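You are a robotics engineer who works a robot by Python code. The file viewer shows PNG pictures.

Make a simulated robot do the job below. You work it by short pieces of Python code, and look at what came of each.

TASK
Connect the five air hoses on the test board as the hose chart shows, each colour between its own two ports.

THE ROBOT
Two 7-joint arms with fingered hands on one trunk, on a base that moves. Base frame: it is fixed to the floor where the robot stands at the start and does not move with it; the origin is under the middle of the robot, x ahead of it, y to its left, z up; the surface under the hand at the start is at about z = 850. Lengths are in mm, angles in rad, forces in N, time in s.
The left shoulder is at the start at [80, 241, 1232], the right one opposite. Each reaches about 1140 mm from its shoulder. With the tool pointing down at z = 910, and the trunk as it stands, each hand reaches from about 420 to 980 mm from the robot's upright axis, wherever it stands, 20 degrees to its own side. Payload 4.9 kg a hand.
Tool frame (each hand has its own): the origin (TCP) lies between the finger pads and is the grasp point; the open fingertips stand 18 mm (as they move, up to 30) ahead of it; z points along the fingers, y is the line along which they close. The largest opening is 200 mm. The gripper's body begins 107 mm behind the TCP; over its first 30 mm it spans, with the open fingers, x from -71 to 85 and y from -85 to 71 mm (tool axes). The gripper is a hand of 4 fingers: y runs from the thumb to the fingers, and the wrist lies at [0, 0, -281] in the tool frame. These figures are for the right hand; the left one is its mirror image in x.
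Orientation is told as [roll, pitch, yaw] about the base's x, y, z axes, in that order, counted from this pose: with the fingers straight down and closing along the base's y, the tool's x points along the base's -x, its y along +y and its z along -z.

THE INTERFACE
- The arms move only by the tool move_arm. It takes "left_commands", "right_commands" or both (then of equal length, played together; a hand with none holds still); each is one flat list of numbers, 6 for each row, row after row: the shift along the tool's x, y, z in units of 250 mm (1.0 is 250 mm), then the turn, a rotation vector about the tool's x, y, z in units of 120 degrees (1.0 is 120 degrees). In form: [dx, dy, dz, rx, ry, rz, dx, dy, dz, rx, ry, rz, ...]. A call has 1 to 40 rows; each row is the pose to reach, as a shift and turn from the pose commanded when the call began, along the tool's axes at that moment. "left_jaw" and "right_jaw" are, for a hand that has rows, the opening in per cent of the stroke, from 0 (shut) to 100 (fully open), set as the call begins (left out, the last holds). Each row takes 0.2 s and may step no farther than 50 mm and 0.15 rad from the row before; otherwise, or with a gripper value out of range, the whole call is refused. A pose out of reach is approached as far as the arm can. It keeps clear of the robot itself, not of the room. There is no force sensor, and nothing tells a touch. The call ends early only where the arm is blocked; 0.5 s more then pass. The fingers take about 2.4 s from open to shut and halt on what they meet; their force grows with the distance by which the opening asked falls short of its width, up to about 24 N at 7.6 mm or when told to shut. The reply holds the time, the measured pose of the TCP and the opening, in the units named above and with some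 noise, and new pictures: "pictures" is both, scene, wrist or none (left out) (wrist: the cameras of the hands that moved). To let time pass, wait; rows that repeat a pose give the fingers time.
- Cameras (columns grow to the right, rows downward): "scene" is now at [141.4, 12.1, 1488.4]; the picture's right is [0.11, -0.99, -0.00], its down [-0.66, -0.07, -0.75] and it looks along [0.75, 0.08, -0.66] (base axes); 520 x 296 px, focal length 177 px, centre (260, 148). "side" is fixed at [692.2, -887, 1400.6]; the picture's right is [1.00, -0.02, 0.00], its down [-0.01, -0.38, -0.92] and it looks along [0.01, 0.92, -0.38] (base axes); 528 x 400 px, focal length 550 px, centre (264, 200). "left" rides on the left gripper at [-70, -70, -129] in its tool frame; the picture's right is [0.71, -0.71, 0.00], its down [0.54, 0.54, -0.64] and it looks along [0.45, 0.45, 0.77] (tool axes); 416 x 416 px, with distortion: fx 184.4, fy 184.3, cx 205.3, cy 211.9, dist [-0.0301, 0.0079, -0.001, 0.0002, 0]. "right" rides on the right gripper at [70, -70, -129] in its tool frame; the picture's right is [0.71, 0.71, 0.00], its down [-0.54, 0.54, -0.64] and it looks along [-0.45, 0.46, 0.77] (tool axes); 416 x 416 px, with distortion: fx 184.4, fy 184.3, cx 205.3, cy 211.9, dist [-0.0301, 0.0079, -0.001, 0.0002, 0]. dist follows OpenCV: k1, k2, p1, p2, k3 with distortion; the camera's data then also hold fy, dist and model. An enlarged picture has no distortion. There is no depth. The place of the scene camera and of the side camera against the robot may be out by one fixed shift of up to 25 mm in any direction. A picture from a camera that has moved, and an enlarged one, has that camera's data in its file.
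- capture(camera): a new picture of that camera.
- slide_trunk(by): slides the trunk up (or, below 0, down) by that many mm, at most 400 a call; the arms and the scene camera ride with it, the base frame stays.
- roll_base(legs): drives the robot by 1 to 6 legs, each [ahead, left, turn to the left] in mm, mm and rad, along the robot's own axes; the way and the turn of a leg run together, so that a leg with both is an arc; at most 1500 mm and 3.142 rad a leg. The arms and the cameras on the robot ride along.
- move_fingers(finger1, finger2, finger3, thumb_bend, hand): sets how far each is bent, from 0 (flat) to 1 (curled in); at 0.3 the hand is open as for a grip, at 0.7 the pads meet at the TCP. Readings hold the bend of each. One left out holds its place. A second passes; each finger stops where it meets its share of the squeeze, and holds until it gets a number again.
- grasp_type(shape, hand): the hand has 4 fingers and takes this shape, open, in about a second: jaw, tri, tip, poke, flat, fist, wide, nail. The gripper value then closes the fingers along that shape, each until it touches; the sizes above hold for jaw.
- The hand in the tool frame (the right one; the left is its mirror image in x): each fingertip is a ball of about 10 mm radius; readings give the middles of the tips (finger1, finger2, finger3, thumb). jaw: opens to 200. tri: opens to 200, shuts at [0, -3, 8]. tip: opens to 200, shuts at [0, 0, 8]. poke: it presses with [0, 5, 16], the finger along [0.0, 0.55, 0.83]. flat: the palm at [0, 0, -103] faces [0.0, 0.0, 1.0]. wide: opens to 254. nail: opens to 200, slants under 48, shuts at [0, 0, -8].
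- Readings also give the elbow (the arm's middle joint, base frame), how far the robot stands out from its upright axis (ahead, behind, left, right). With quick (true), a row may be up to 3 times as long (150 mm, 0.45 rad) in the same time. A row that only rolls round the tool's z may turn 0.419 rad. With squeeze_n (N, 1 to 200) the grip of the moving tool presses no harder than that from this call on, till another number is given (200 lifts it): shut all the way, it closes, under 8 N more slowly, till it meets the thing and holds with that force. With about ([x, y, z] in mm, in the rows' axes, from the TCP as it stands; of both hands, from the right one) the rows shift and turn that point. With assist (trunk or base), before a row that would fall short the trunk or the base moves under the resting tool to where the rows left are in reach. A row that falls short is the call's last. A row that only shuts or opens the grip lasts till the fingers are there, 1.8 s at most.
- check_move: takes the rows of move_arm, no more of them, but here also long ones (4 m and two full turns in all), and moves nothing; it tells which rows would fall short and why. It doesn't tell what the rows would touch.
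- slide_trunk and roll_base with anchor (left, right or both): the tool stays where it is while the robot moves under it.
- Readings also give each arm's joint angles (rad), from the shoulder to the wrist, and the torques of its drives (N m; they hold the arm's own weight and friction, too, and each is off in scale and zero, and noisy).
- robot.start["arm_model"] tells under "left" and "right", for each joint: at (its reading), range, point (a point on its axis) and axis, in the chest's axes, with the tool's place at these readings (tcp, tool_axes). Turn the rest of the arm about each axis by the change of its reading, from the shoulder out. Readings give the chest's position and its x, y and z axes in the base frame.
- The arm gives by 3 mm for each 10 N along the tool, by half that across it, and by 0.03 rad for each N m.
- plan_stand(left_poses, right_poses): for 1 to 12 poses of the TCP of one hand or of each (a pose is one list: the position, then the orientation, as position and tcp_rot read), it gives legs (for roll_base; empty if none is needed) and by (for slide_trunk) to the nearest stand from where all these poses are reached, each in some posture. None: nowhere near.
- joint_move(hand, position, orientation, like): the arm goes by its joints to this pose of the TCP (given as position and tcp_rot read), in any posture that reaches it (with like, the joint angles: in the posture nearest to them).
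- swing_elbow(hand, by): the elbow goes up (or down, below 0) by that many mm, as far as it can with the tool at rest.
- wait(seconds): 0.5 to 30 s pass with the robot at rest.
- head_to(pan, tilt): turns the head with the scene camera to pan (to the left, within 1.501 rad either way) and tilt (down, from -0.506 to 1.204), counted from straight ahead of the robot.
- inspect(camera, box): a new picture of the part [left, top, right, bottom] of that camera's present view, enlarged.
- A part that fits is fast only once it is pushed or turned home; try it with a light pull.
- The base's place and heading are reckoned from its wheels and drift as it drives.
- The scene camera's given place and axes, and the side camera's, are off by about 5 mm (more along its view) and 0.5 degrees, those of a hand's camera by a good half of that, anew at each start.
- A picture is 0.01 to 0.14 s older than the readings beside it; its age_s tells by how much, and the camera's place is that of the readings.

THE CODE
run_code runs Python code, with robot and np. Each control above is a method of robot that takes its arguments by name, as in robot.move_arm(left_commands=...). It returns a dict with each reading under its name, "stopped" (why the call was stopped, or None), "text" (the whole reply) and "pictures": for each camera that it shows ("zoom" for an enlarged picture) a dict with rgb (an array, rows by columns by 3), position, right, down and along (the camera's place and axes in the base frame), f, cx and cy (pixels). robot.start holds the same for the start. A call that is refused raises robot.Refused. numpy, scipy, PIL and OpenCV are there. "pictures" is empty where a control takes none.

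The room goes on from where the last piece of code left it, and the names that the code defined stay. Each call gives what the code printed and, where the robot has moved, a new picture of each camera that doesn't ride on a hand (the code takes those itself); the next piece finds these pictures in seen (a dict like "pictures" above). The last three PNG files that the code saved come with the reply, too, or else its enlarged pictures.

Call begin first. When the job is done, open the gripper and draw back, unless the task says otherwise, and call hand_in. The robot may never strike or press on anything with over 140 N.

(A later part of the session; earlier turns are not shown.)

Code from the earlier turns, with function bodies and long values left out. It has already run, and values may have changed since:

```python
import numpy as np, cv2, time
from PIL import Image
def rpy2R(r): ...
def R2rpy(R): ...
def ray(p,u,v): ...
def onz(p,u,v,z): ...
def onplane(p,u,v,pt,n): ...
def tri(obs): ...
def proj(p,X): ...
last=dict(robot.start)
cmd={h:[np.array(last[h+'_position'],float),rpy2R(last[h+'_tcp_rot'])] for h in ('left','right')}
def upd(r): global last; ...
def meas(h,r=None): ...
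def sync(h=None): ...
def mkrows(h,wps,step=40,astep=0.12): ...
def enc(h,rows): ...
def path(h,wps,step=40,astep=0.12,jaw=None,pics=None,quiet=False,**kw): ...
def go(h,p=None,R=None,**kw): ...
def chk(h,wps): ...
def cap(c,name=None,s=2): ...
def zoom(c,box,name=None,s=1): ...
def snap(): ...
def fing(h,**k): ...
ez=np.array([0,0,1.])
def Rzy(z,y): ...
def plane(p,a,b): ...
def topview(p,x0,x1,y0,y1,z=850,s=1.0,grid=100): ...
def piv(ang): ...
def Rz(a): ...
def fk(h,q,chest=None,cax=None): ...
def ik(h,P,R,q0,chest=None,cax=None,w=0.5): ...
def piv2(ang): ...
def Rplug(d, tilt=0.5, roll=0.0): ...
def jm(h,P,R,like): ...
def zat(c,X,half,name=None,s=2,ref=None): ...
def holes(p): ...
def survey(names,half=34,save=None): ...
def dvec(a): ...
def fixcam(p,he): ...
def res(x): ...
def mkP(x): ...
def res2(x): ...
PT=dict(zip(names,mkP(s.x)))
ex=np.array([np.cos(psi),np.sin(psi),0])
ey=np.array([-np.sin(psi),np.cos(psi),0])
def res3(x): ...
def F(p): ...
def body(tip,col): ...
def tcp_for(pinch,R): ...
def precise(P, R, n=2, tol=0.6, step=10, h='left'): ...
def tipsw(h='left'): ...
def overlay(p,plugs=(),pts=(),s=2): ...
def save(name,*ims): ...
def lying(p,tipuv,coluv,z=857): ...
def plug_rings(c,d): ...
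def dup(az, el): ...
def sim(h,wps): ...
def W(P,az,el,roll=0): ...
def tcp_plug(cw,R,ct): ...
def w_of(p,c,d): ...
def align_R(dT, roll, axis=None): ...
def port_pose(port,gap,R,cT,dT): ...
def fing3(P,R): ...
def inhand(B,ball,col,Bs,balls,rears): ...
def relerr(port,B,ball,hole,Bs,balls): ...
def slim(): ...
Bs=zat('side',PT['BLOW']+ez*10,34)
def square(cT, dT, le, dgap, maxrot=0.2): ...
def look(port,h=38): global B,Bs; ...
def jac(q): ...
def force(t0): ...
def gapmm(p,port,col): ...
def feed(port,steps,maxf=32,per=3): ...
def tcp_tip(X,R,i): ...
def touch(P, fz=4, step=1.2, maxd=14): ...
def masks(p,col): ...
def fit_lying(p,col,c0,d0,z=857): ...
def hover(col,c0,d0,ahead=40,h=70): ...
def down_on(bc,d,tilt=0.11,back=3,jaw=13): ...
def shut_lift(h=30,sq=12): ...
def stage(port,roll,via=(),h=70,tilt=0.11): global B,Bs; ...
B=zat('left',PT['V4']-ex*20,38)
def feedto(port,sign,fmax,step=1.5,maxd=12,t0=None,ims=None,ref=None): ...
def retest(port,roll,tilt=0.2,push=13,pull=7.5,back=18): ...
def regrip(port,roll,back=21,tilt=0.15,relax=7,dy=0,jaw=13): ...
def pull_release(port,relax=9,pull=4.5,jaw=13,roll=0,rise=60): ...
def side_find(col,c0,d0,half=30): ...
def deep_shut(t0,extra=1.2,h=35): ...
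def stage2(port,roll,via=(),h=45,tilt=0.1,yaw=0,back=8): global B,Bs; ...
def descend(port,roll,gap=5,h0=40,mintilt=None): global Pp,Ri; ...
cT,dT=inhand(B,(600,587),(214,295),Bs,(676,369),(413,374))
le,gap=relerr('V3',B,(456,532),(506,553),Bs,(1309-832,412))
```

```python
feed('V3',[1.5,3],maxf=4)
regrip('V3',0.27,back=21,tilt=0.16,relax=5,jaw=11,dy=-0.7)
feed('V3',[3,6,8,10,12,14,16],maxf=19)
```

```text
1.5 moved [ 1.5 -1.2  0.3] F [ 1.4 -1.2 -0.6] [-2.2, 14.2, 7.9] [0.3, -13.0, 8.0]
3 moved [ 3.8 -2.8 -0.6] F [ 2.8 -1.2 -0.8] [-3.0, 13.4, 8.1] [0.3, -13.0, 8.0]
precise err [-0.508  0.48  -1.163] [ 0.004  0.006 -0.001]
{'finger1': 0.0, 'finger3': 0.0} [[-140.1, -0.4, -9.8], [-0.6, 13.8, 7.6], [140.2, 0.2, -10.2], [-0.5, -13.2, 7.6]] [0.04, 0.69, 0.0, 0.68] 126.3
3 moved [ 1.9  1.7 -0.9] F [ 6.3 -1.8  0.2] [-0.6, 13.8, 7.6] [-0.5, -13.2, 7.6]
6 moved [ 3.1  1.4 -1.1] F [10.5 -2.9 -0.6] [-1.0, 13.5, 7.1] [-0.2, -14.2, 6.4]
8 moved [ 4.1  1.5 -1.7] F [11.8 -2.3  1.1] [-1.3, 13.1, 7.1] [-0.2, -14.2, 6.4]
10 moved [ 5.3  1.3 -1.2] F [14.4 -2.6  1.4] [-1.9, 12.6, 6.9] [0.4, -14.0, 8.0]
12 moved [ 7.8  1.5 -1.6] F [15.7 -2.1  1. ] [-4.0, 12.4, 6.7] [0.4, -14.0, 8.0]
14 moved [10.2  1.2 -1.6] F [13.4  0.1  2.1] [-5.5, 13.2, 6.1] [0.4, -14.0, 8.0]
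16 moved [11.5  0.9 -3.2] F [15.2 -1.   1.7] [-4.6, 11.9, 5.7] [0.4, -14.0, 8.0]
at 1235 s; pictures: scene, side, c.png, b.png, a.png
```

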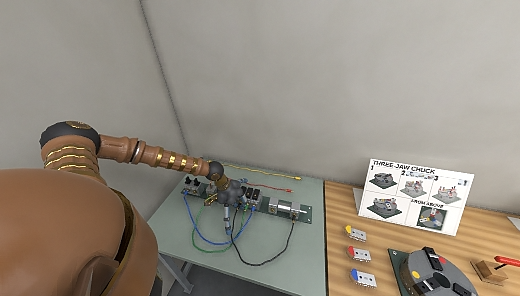

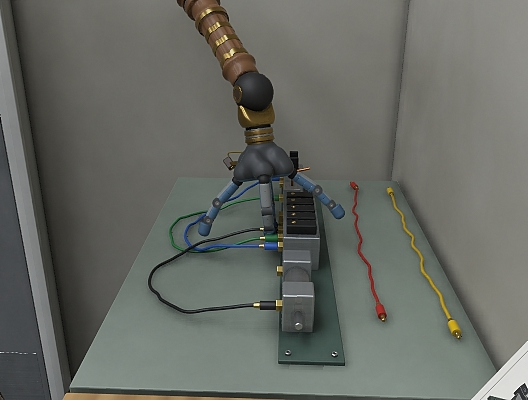

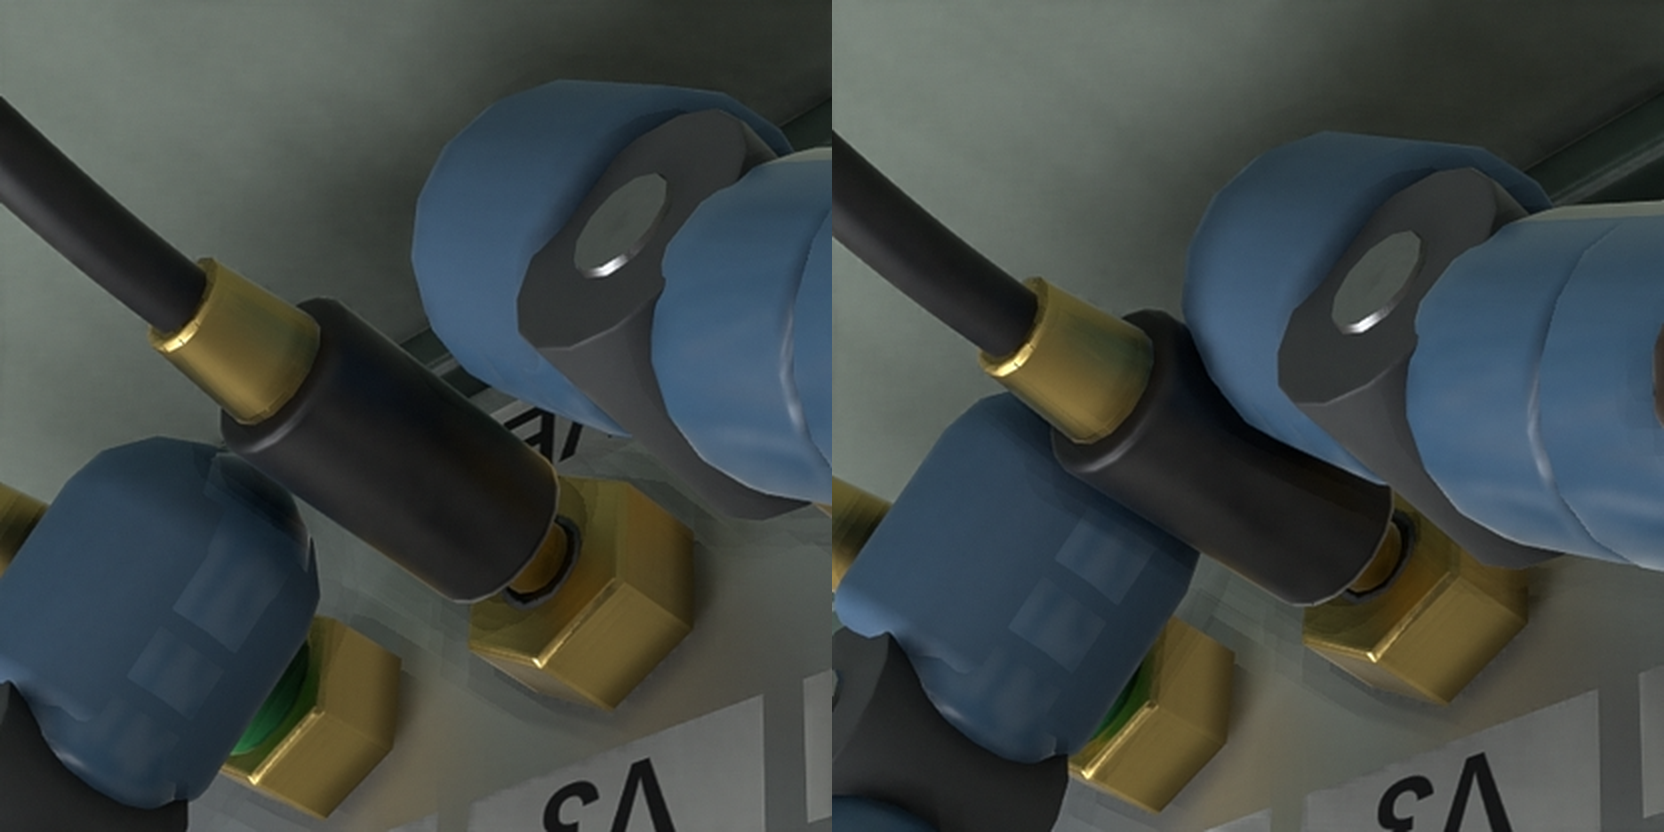

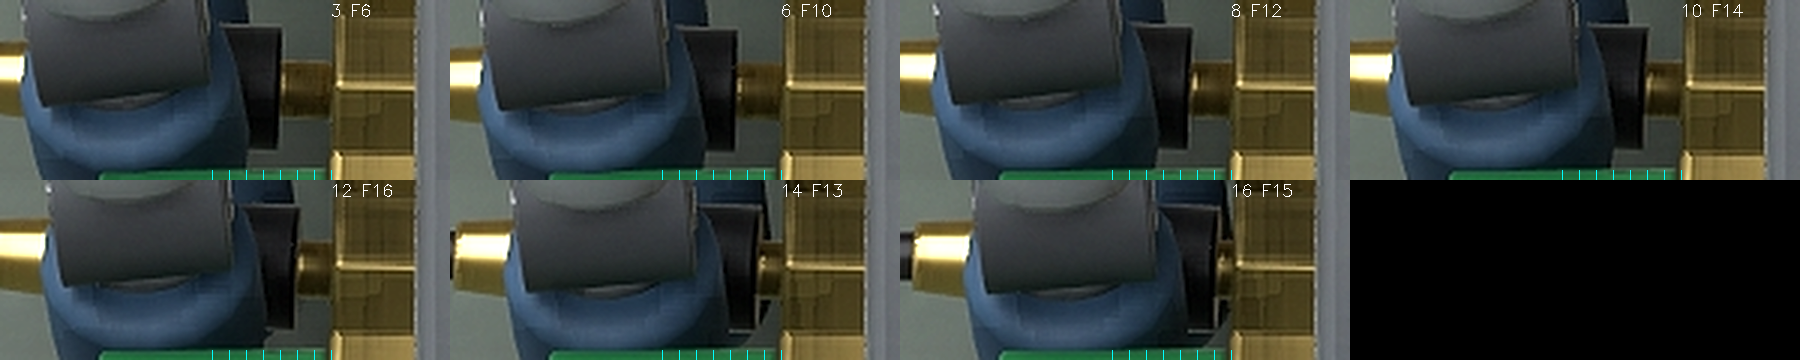

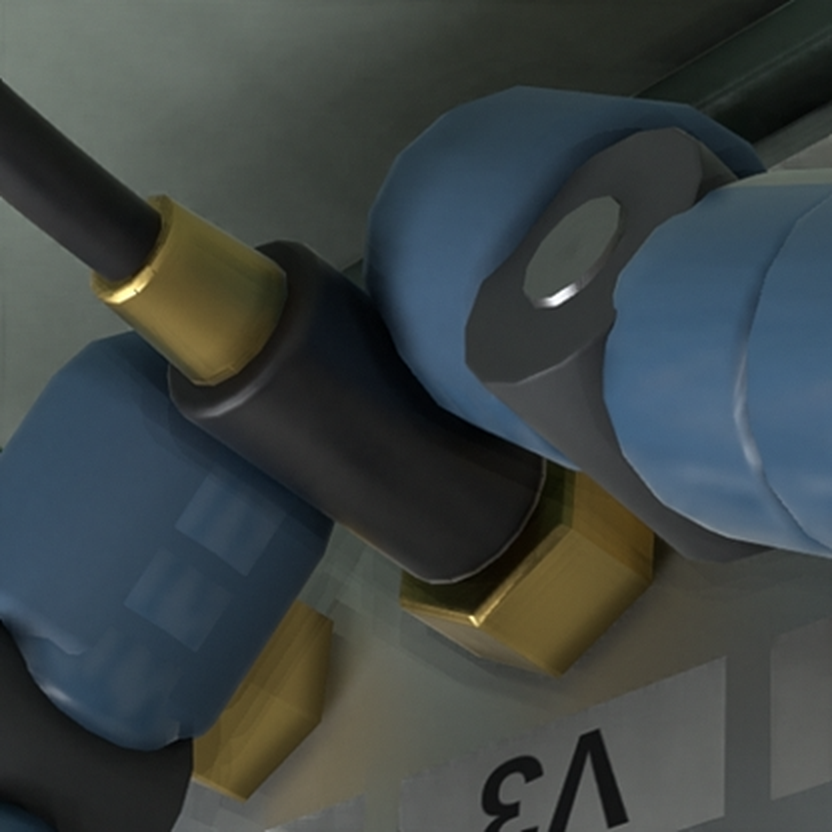

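```python
def regrip(port,roll,back=21,tilt=0.15,relax=7,dy=0,jaw=13,zc=11.0):
    if relax: r=go('left',cmd['left'][0]-ex*relax,step=3,quiet=True)
    r=go('left',jaw=jaw,quiet=True);r=upd(robot.wait(seconds=0.5))
    R=Rplug(ex,tilt,roll);P=PT[port]-ex*back+ey*dy-R@np.array([0,0,zc])
    r=go('left',P,R,step=3,astep=0.03,quiet=True);r=upd(robot.wait(seconds=0.5));precise(P,R,n=2)
    A=zat('left',PT[port]-ex*20,38);As=zat('side',PT[port],20)
    r=go('left',jaw=0,squeeze_n=200,quiet=True);r=fing('left',finger1=0.0,finger3=0.0)
    save('c.png',overlay(As),overlay(zat('left',PT[port]-ex*20,38)))
regrip('V3',0.27,back=19,tilt=0.16,relax=7,jaw=11,dy=-0.7,zc=11)
feed('V3',[3,6,8,10,12],maxf=17)
```

```text
precise err [-0.918  0.556 -0.466] [ 0.001  0.001 -0.001]
{'finger1': 0.0, 'finger3': 0.0} [[-143.4, 0.2, -11.3], [-0.2, 14.7, 8.0], [139.8, -0.2, -11.2], [0.2, -13.9, 7.7]] [0.0, 0.69, 0.0, 0.68] 129.6
3 moved [ 0.6 -1.2 -0.5] F [ 5.4 -1.8 -2. ] [-1.6, 13.6, 8.7] [0.2, -13.9, 7.7]
6 moved [ 2.3 -0.5 -1.3] F [10.5 -2.1 -1. ] [-1.6, 13.6, 8.7] [0.2, -13.9, 7.7]
8 moved [ 2.6 -0.9 -2.1] F [12.4 -2.9 -0.8] [-1.6, 13.6, 8.7] [0.2, -13.9, 7.7]
10 moved [ 5.8 -1.2 -2.3] F [15.7 -2.1 -1. ] [-2.0, 13.3, 8.8] [0.2, -13.9, 7.7]
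12 moved [ 6.2 -0.2 -0.4] F [17.  -2.1 -1. ] [-3.7, 12.6, 6.7] [0.2, -13.9, 7.7]
at 1250 s; pictures: scene, side, c.png, b.png, a.png
```

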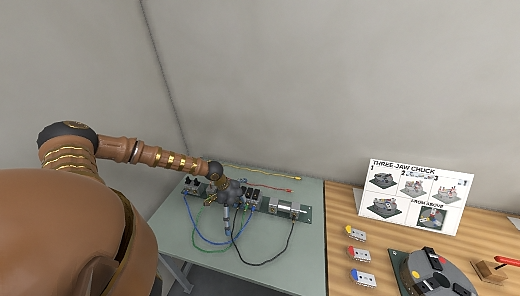

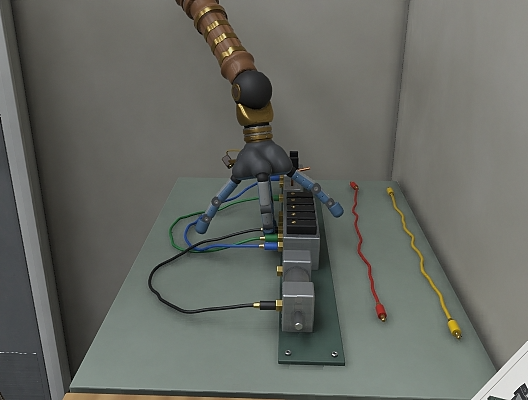

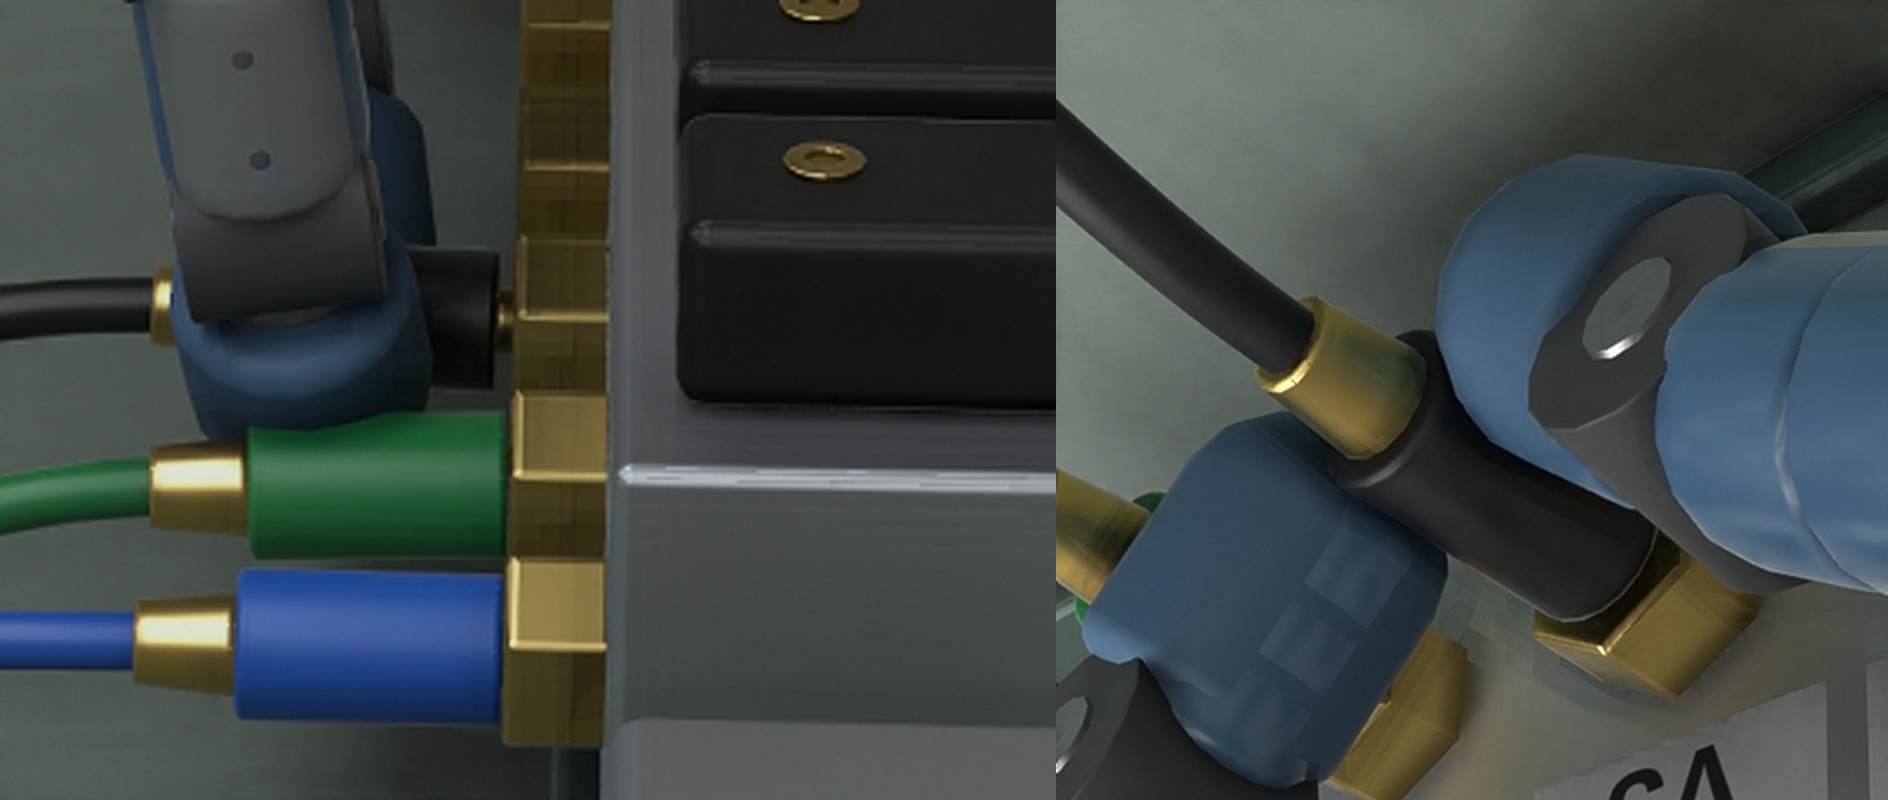

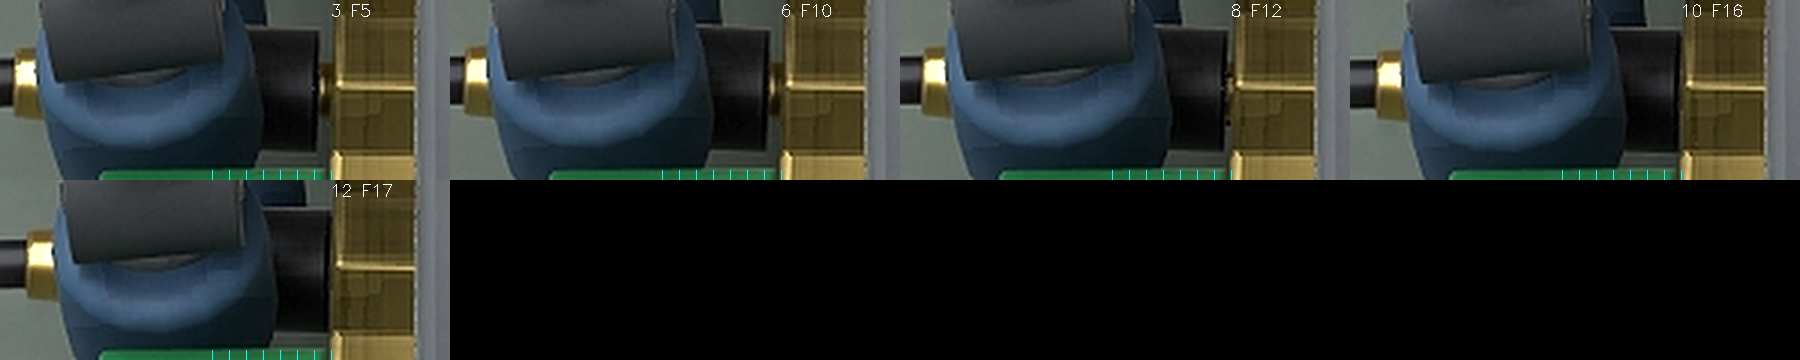

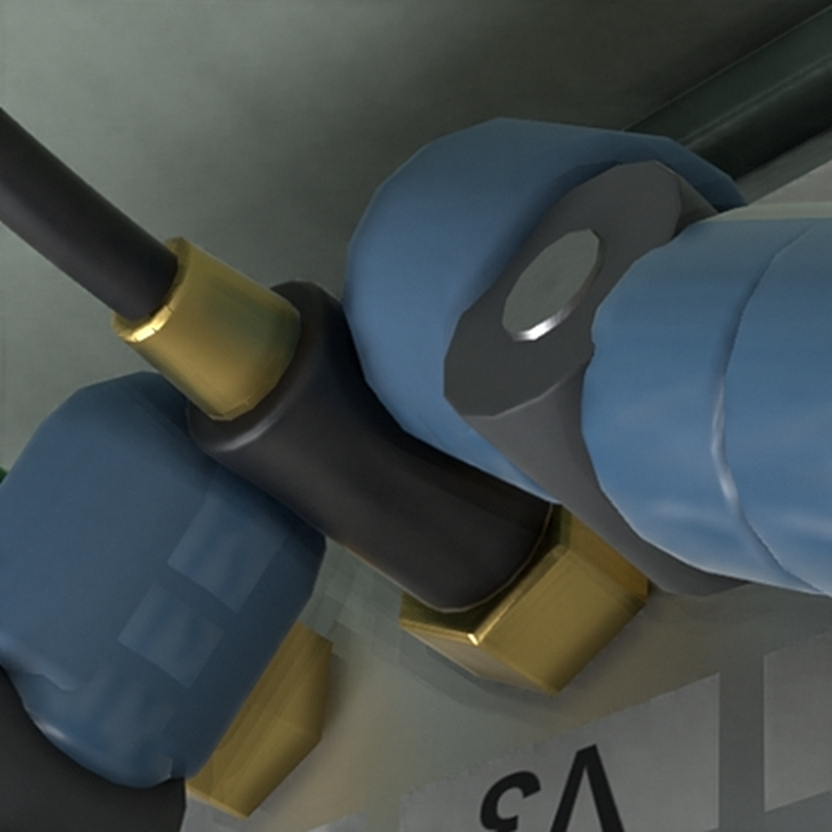

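```python
pull_release('V3',relax=9,jaw=11)
r=go('left',cmd['left'][0]+ez*90,Rplug(ex,0.1,0),step=25,jaw=13)
ref=cap('side');Image.fromarray(topview(F(ref),430,1120,-300,620,857,1.5,100)).save('c.png')
```

```text
neutral [-2.4, 13.3, 6.9] [0.2, -13.9, 7.7]
  -1.5 F [-2.6  1.4  0.6] [-1.8, 12.7, 7.9] [0.2, -13.9, 7.7]
  -3.0 F [-4.7  1.5 -0.7] [-1.2, 13.2, 7.9] [0.2, -13.9, 7.7]
  -4.5 F [-7.2  1.7 -1.7] [-1.2, 13.2, 7.9] [0.2, -13.9, 7.7]
  -6.0 F [-10.9   3.1  -0.4] [-0.4, 13.4, 8.4] [0.2, -13.9, 7.7]
left at [ 715.1  178.2 1050.4] rpy [0.002 0.1   3.08 ] err [ 2.439 -0.159 -0.486] 0.002 w 26.8 t 1263.2
at 1263 s; pictures: scene, side, b.png, a.png, c.png
```

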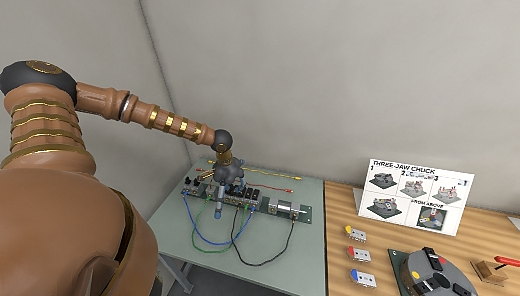

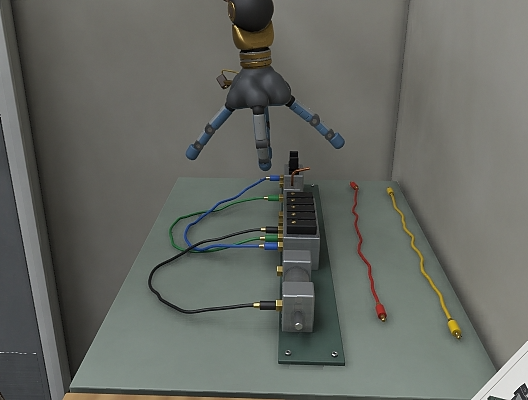

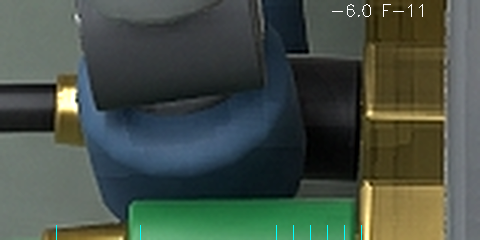

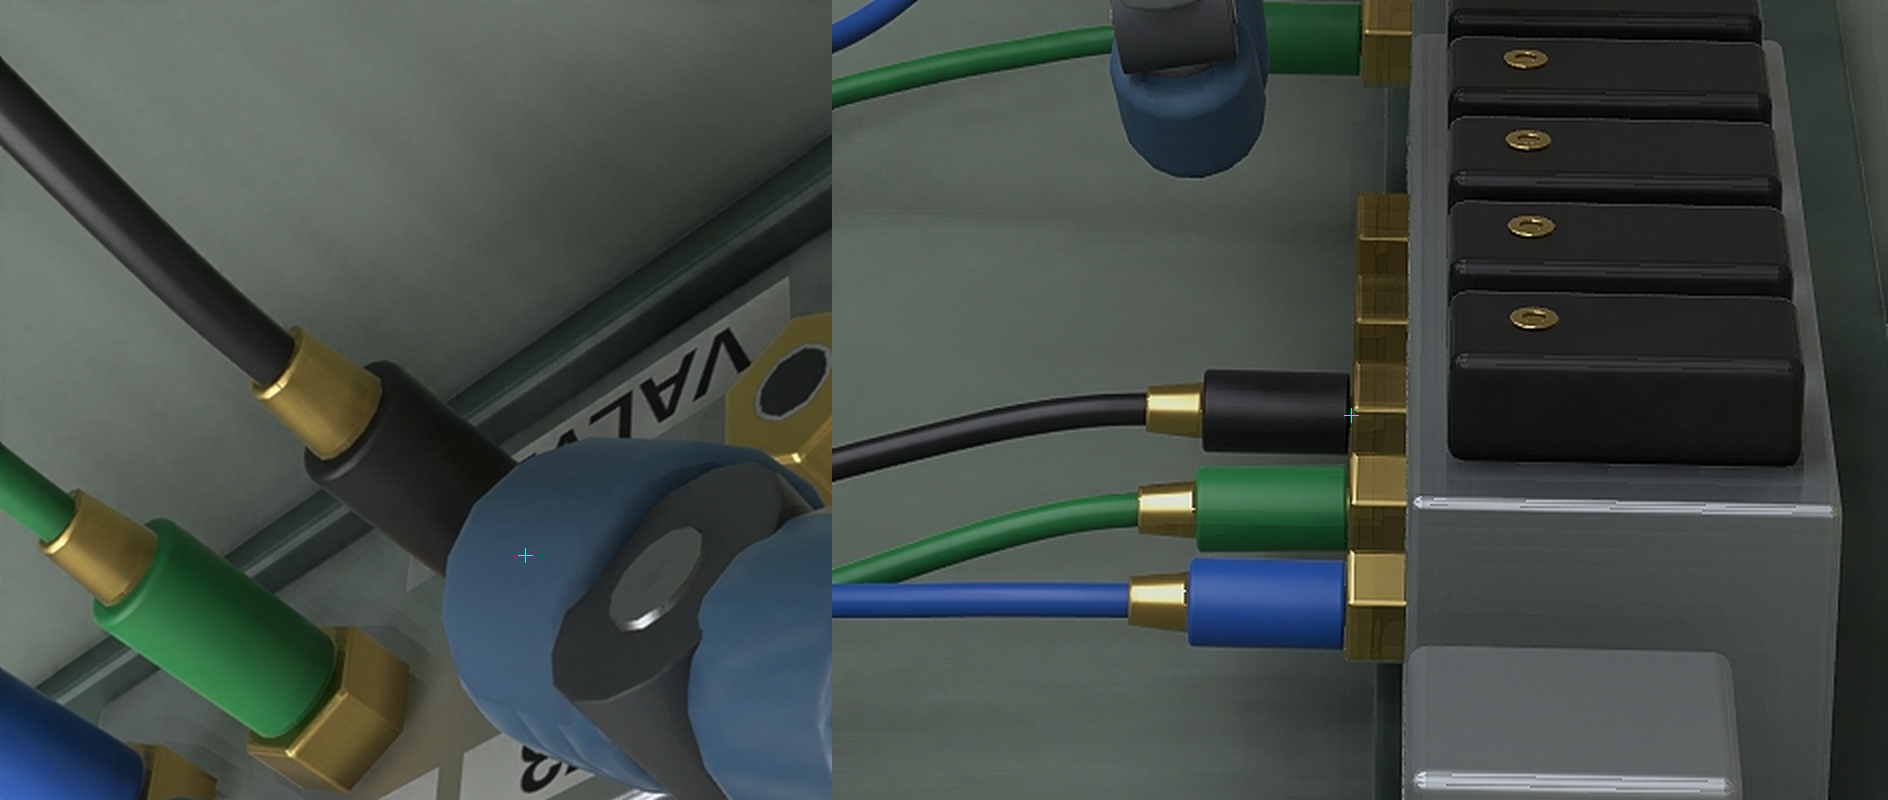

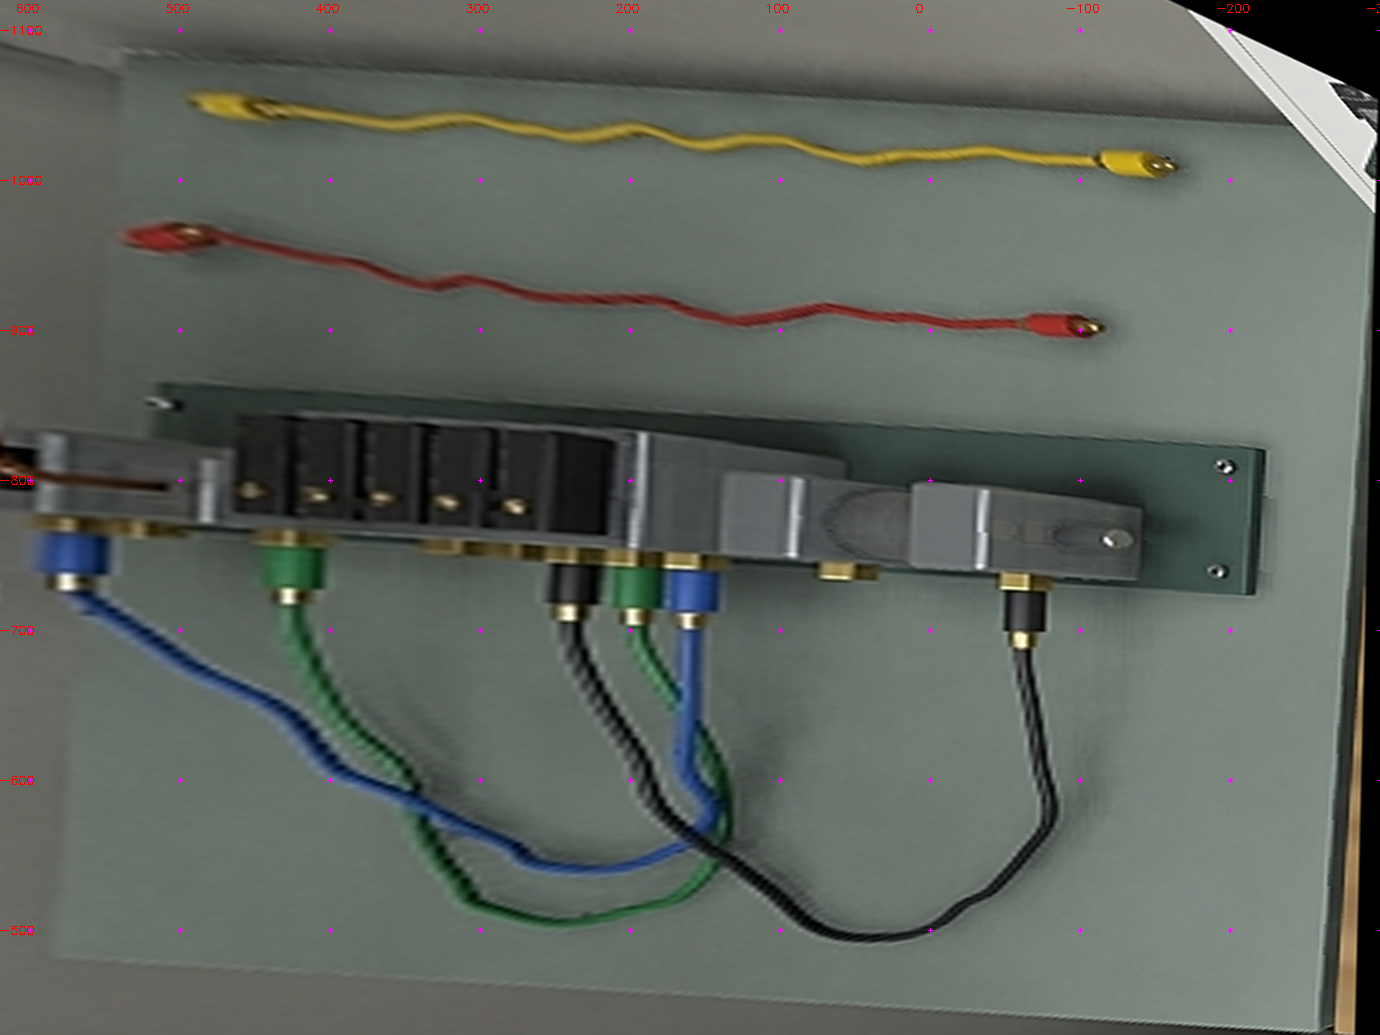

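```python
R=Rplug(ex,-0.3,0)
X=np.array([1038,-118,865.])
wp=[W([820,-50,1080],-0.06,0.0),(tcp_tip(X+ez*120-ex*30,R,2),R),(tcp_tip(X+ez*32-ex*3,R,2),R)]
if sim('left',wp+[(tcp_tip(X,R,2),R),(tcp_tip(X-ex*80,R,2),R)]):
    r=path('left',wp,step=25);r=upd(robot.wait(seconds=0.5));print(tipsw(),r['left_joint angles'])
    ref=cap('side');S=zat('side',[1000,-110,900],70,ref=ref);save('a.png',overlay(S,[],[X]))
```

```text
left at [ 892.4 -108.6  927.1] rpy [ 0.    -0.303  3.081] err [ 0.379  1.281 -1.009] 0.003 w 26.8 t 1267.7
[[ 757.374 -100.69   982.385]
 [ 888.816 -130.605  919.419]
 [1035.651 -116.871  895.748]
 [ 891.851  -85.906  919.109]] [0.368, 1.424, -1.972, 0.843, 1.929, -1.407, -0.915]
at 1268 s; pictures: scene, side, a.png
```

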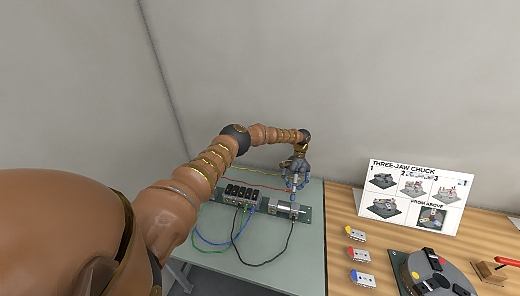

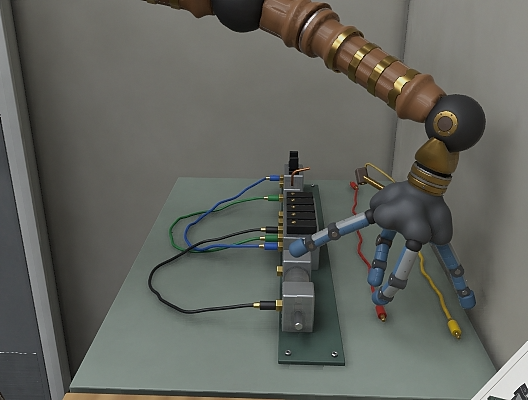

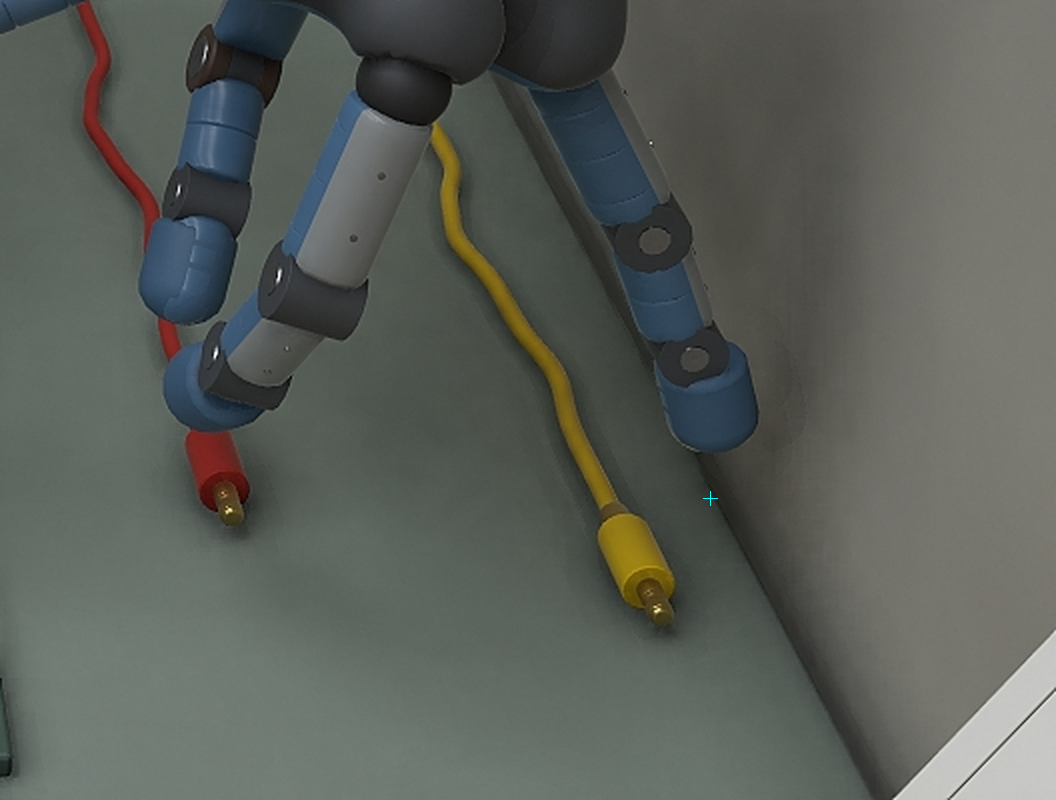

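```python
X=np.array([1041,-55,862.5])
r=path('left',[(tcp_tip(X+ez*30,R,2),R),(tcp_tip(X+ez*8,R,2),R)],step=10);r=upd(robot.wait(seconds=0.5));print(tipsw()[2]);t0=np.array(last['left_joint torques'])
r=go('left',tcp_tip(X,R,2),R,step=3);r=upd(robot.wait(seconds=0.5));print(tipsw()[2],np.round(force(t0),1))
S=zat('side',[1000,-80,870],50)
r=go('left',tcp_tip(X+[-72,0,0],R,2),R,step=4);print(tipsw()[2],np.round(force(t0),1));r=upd(robot.wait(seconds=1))
r=go('left',cmd['left'][0]+[6,0,60],R,step=8);r=upd(robot.wait(seconds=2))
ref=cap('side');save('b.png',topview(F(ref),800,1080,-240,140,857,2.5,20),overlay(S)[:,150:950])
```

```text
left at [898.4 -46.8 899.1] rpy [ 0.    -0.303  3.081] err [ 0.384  0.262 -2.509] 0.003 w 26.8 t 1270.7
[1041.467  -54.385  867.948]
left at [898.3 -48.1 892.7] rpy [ 0.    -0.301  3.083] err [ 0.284 -1.038 -0.909] 0.002 w 26.8 t 1272.3
[1041.267  -55.885  861.348] [-0.2  0.1 -0.8]
left at [826.7 -46.9 891.9] rpy [-0.002 -0.3    3.082] err [ 0.684  0.162 -1.709] 0.002 w 26.8 t 1276.9
[970.685 -55.619 862.142] [-1.7 -1.5 -3.3]
left at [833.1 -47.  951.8] rpy [-0.001 -0.303  3.082] err [ 1.084  0.062 -1.809] 0.003 w 26.8 t 1280.2
at 1282 s; pictures: scene, side, b.png
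```

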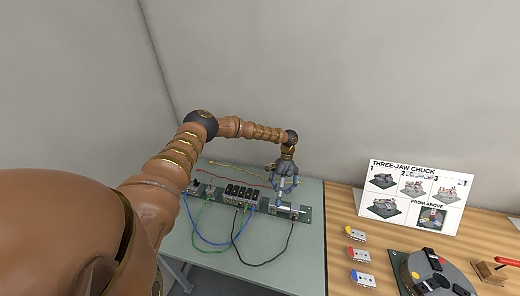

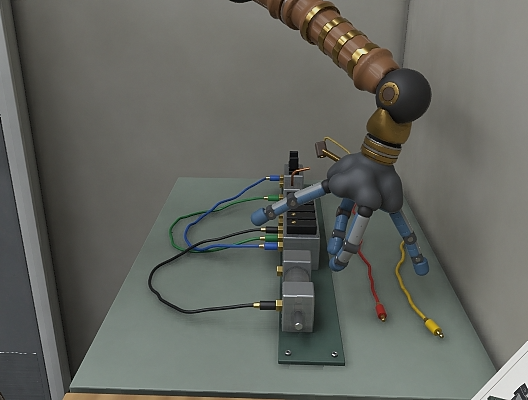

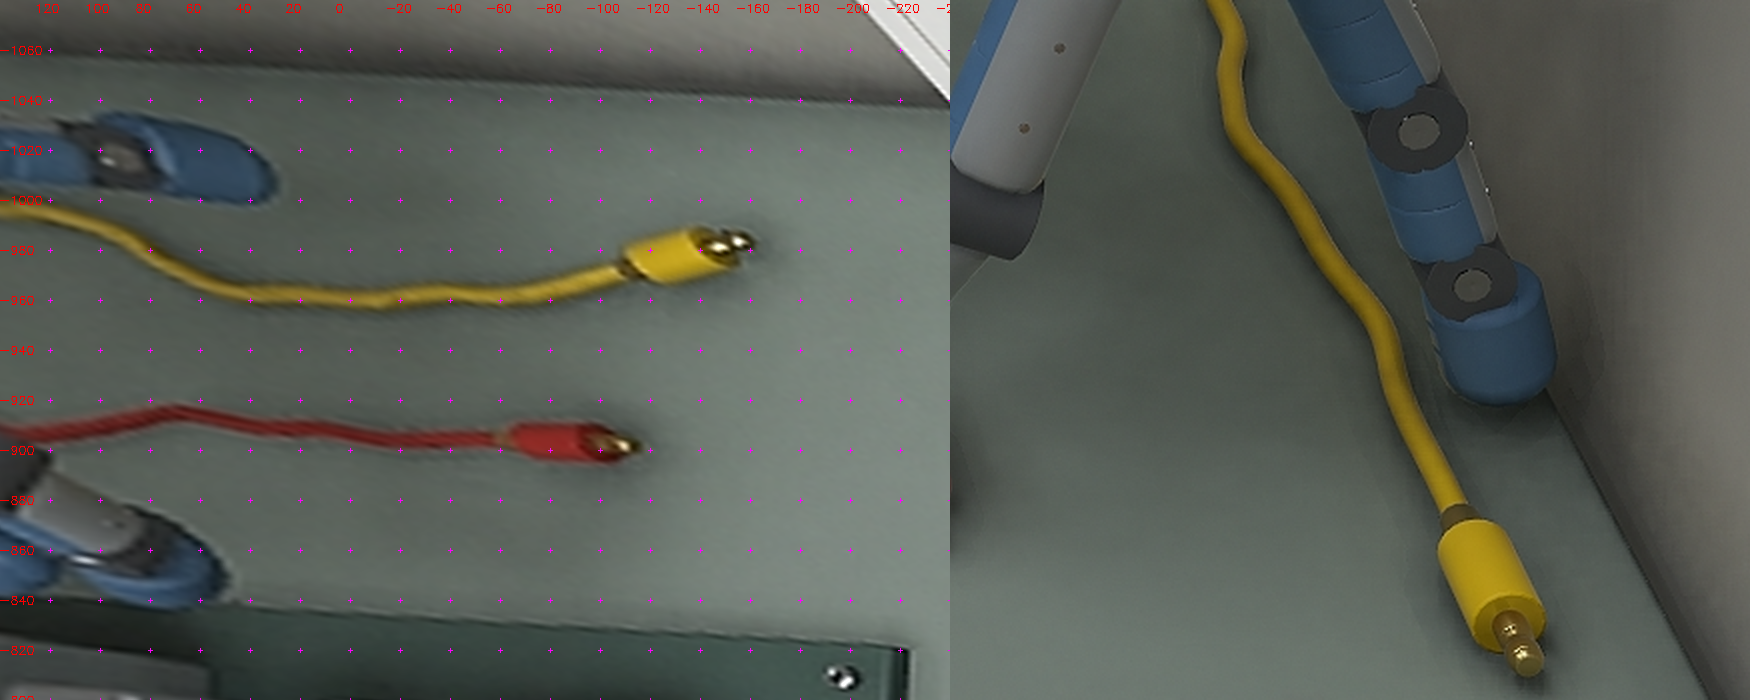

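```python
X=np.array([1006,-124,864.5])
r=path('left',[(tcp_tip(X+ez*50,R,2),R),(tcp_tip(X+ez*10,R,2),R)],step=15)
r=go('left',tcp_tip(X,R,2),R,step=4);r=upd(robot.wait(seconds=0.5));print(tipsw()[2])
r=go('left',tcp_tip(X+[-47,0,0],R,2),R,step=3);print(tipsw()[2]);r=upd(robot.wait(seconds=1))
r=go('left',cmd['left'][0]+[6,0,60],R,step=8);r=upd(robot.wait(seconds=1))
r=path('left',[W([830,-110,1040],-0.06,0.0),W([850,-150,1040],-1.62,0.08),W([930,-168,990],-1.62,0.08),W([938,-168,930],-1.62,0.08)],step=25)
r=upd(robot.wait(seconds=0.5))
ref=cap('left');M=zat('left',[946,-130,857],45,ref=ref)
bc,d=fit_lying(M,'yellow',[946,-130],dup(-1.6,0));save('a.png',overlay(M,[(bc,d)]),overlay(ref))
```

```text
left at [ 862.4 -113.7  902.4] rpy [-0.001 -0.304  3.08 ] err [ 0.38   1.5   -1.857] 0.004 w 26.8 t 1284.5
left at [ 862.3 -115.9  892.4] rpy [-0.001 -0.303  3.08 ] err [ 0.28  -0.7   -1.857] 0.004 w 26.8 t 1285.6
[1006.196 -124.5    862.31 ]
left at [ 816.2 -114.7  892.8] rpy [-0.001 -0.303  3.082] err [ 1.18   0.5   -1.457] 0.003 w 26.8 t 1289.8
[ 960.096 -123.4    862.61 ]
left at [ 821.9 -114.1  952.1] rpy [-0.001 -0.303  3.082] err [ 0.88   1.1   -2.157] 0.003 w 26.8 t 1293.0
left at [ 938.4 -168.5  927.8] rpy [0.004 0.076 1.457] err [ 0.4 -0.5 -2.2] 0.007 w 26.8 t 1299.7
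plug [ 945.833 -128.841  857.   ] [-0.113 -0.994  0.   ] score 10789
at 1300 s; pictures: scene, side, a.png
```

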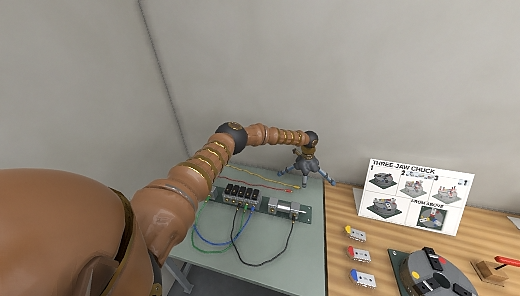

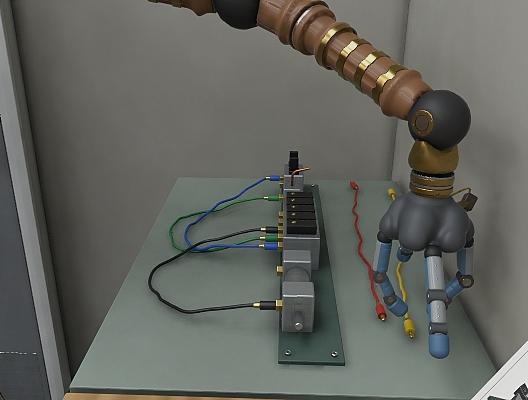

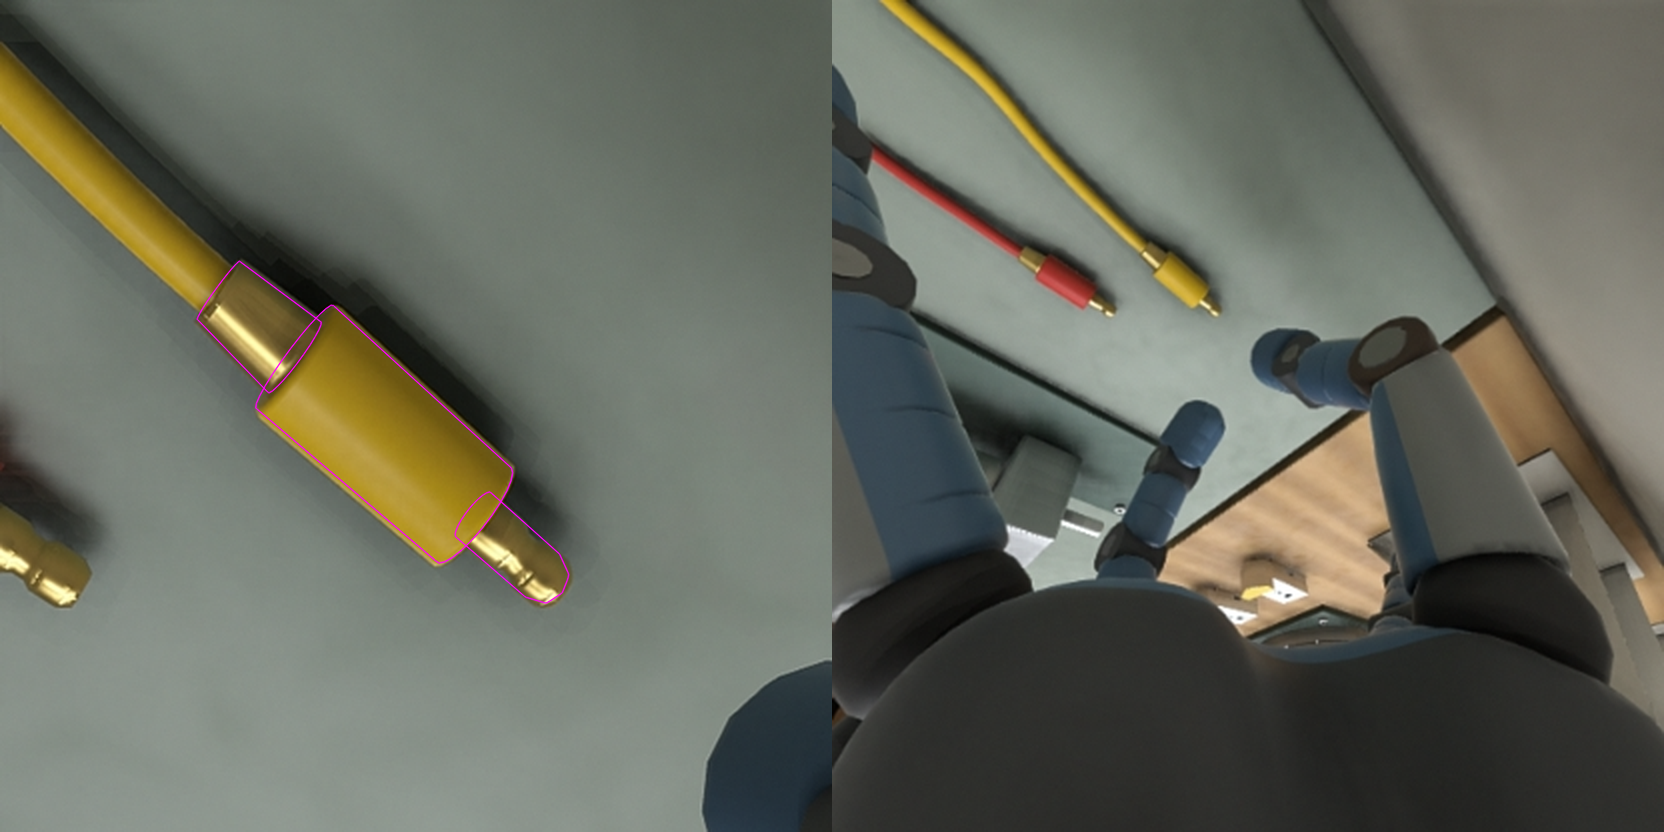

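```python
t0=down_on(bc,dup(-1.66,0),tilt=0.09,back=1,jaw=12);print(last['left_fingertips'])
r=go('left',cmd['left'][0]-ez*1.2,quiet=True);print('press',np.round(force(t0),1),np.round(tipsw()[:,2],1))
r=go('left',jaw=0,squeeze_n=8,quiet=True);print('shut',r['left_fingertips'],np.round(force(t0),1))
r=upd(robot.wait(seconds=0.5));A=zat('left',meas('left')[0],45)
r=go('left',cmd['left'][0]+ez*35-ex*4,step=8,quiet=True);print('lift',r['left_fingertips'],r['left_gripper_width'])
A2=zat('left',meas('left')[0],45);save('a.png',overlay(A),overlay(A2))
liftY=[W([945,-70,1000],-1.62,0.3),W([962,70,1230],-1.55,0.6),W([975,210,1400],-1.2,0.8),W([975,260,1510],-0.8,0.9),W([920,220,1615],-0.4,0.9)]
overY=[W([690,220,1610],-0.4,0.85),W([610,420,1570],-0.5,0.8),W([595,440,1505],-0.6,0.7)]
layY=[W([595,435,1465],-0.6,0.7),W([605,370,1410],-0.6,0.6),W([640,230,1310],-0.6,0.4),W([650,90,1190],-0.7,0.2),W([630,-20,1040],-0.9,0.1),W([600,-70,920],-1.0,0.06),W([600,-70,870],-1.0,0.06)]
print(sim('left',liftY+overY+layY))
```

```text
precise err [ 0.011 -0.359  0.132] [ 0.003  0.004 -0.001]
touch after 4.8 F [-0.7  0.3 -4.4] lag 2.6 tips z [867.4 860.8 895.1 860.6]
[[-142.3, -0.1, -11.3], [-0.8, 21.9, 8.1], [146.0, -0.3, -13.1], [0.4, -20.8, 8.3]]
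press [-0.8  0.2 -6.5] [867.9 860.8 894.7 860.8]
shut [[-146.1, 0.2, -12.5], [0.0, 16.0, 8.2], [146.0, -0.3, -13.1], [0.0, -15.3, 7.6]] [-0.6 -0.3 -7.7]
lift [[-116.4, -0.3, 5.9], [0.2, 14.2, 6.6], [115.3, 0.3, 5.5], [0.2, -14.1, 7.0]] 12.7
True
at 1311 s; pictures: scene, side, a.png
```

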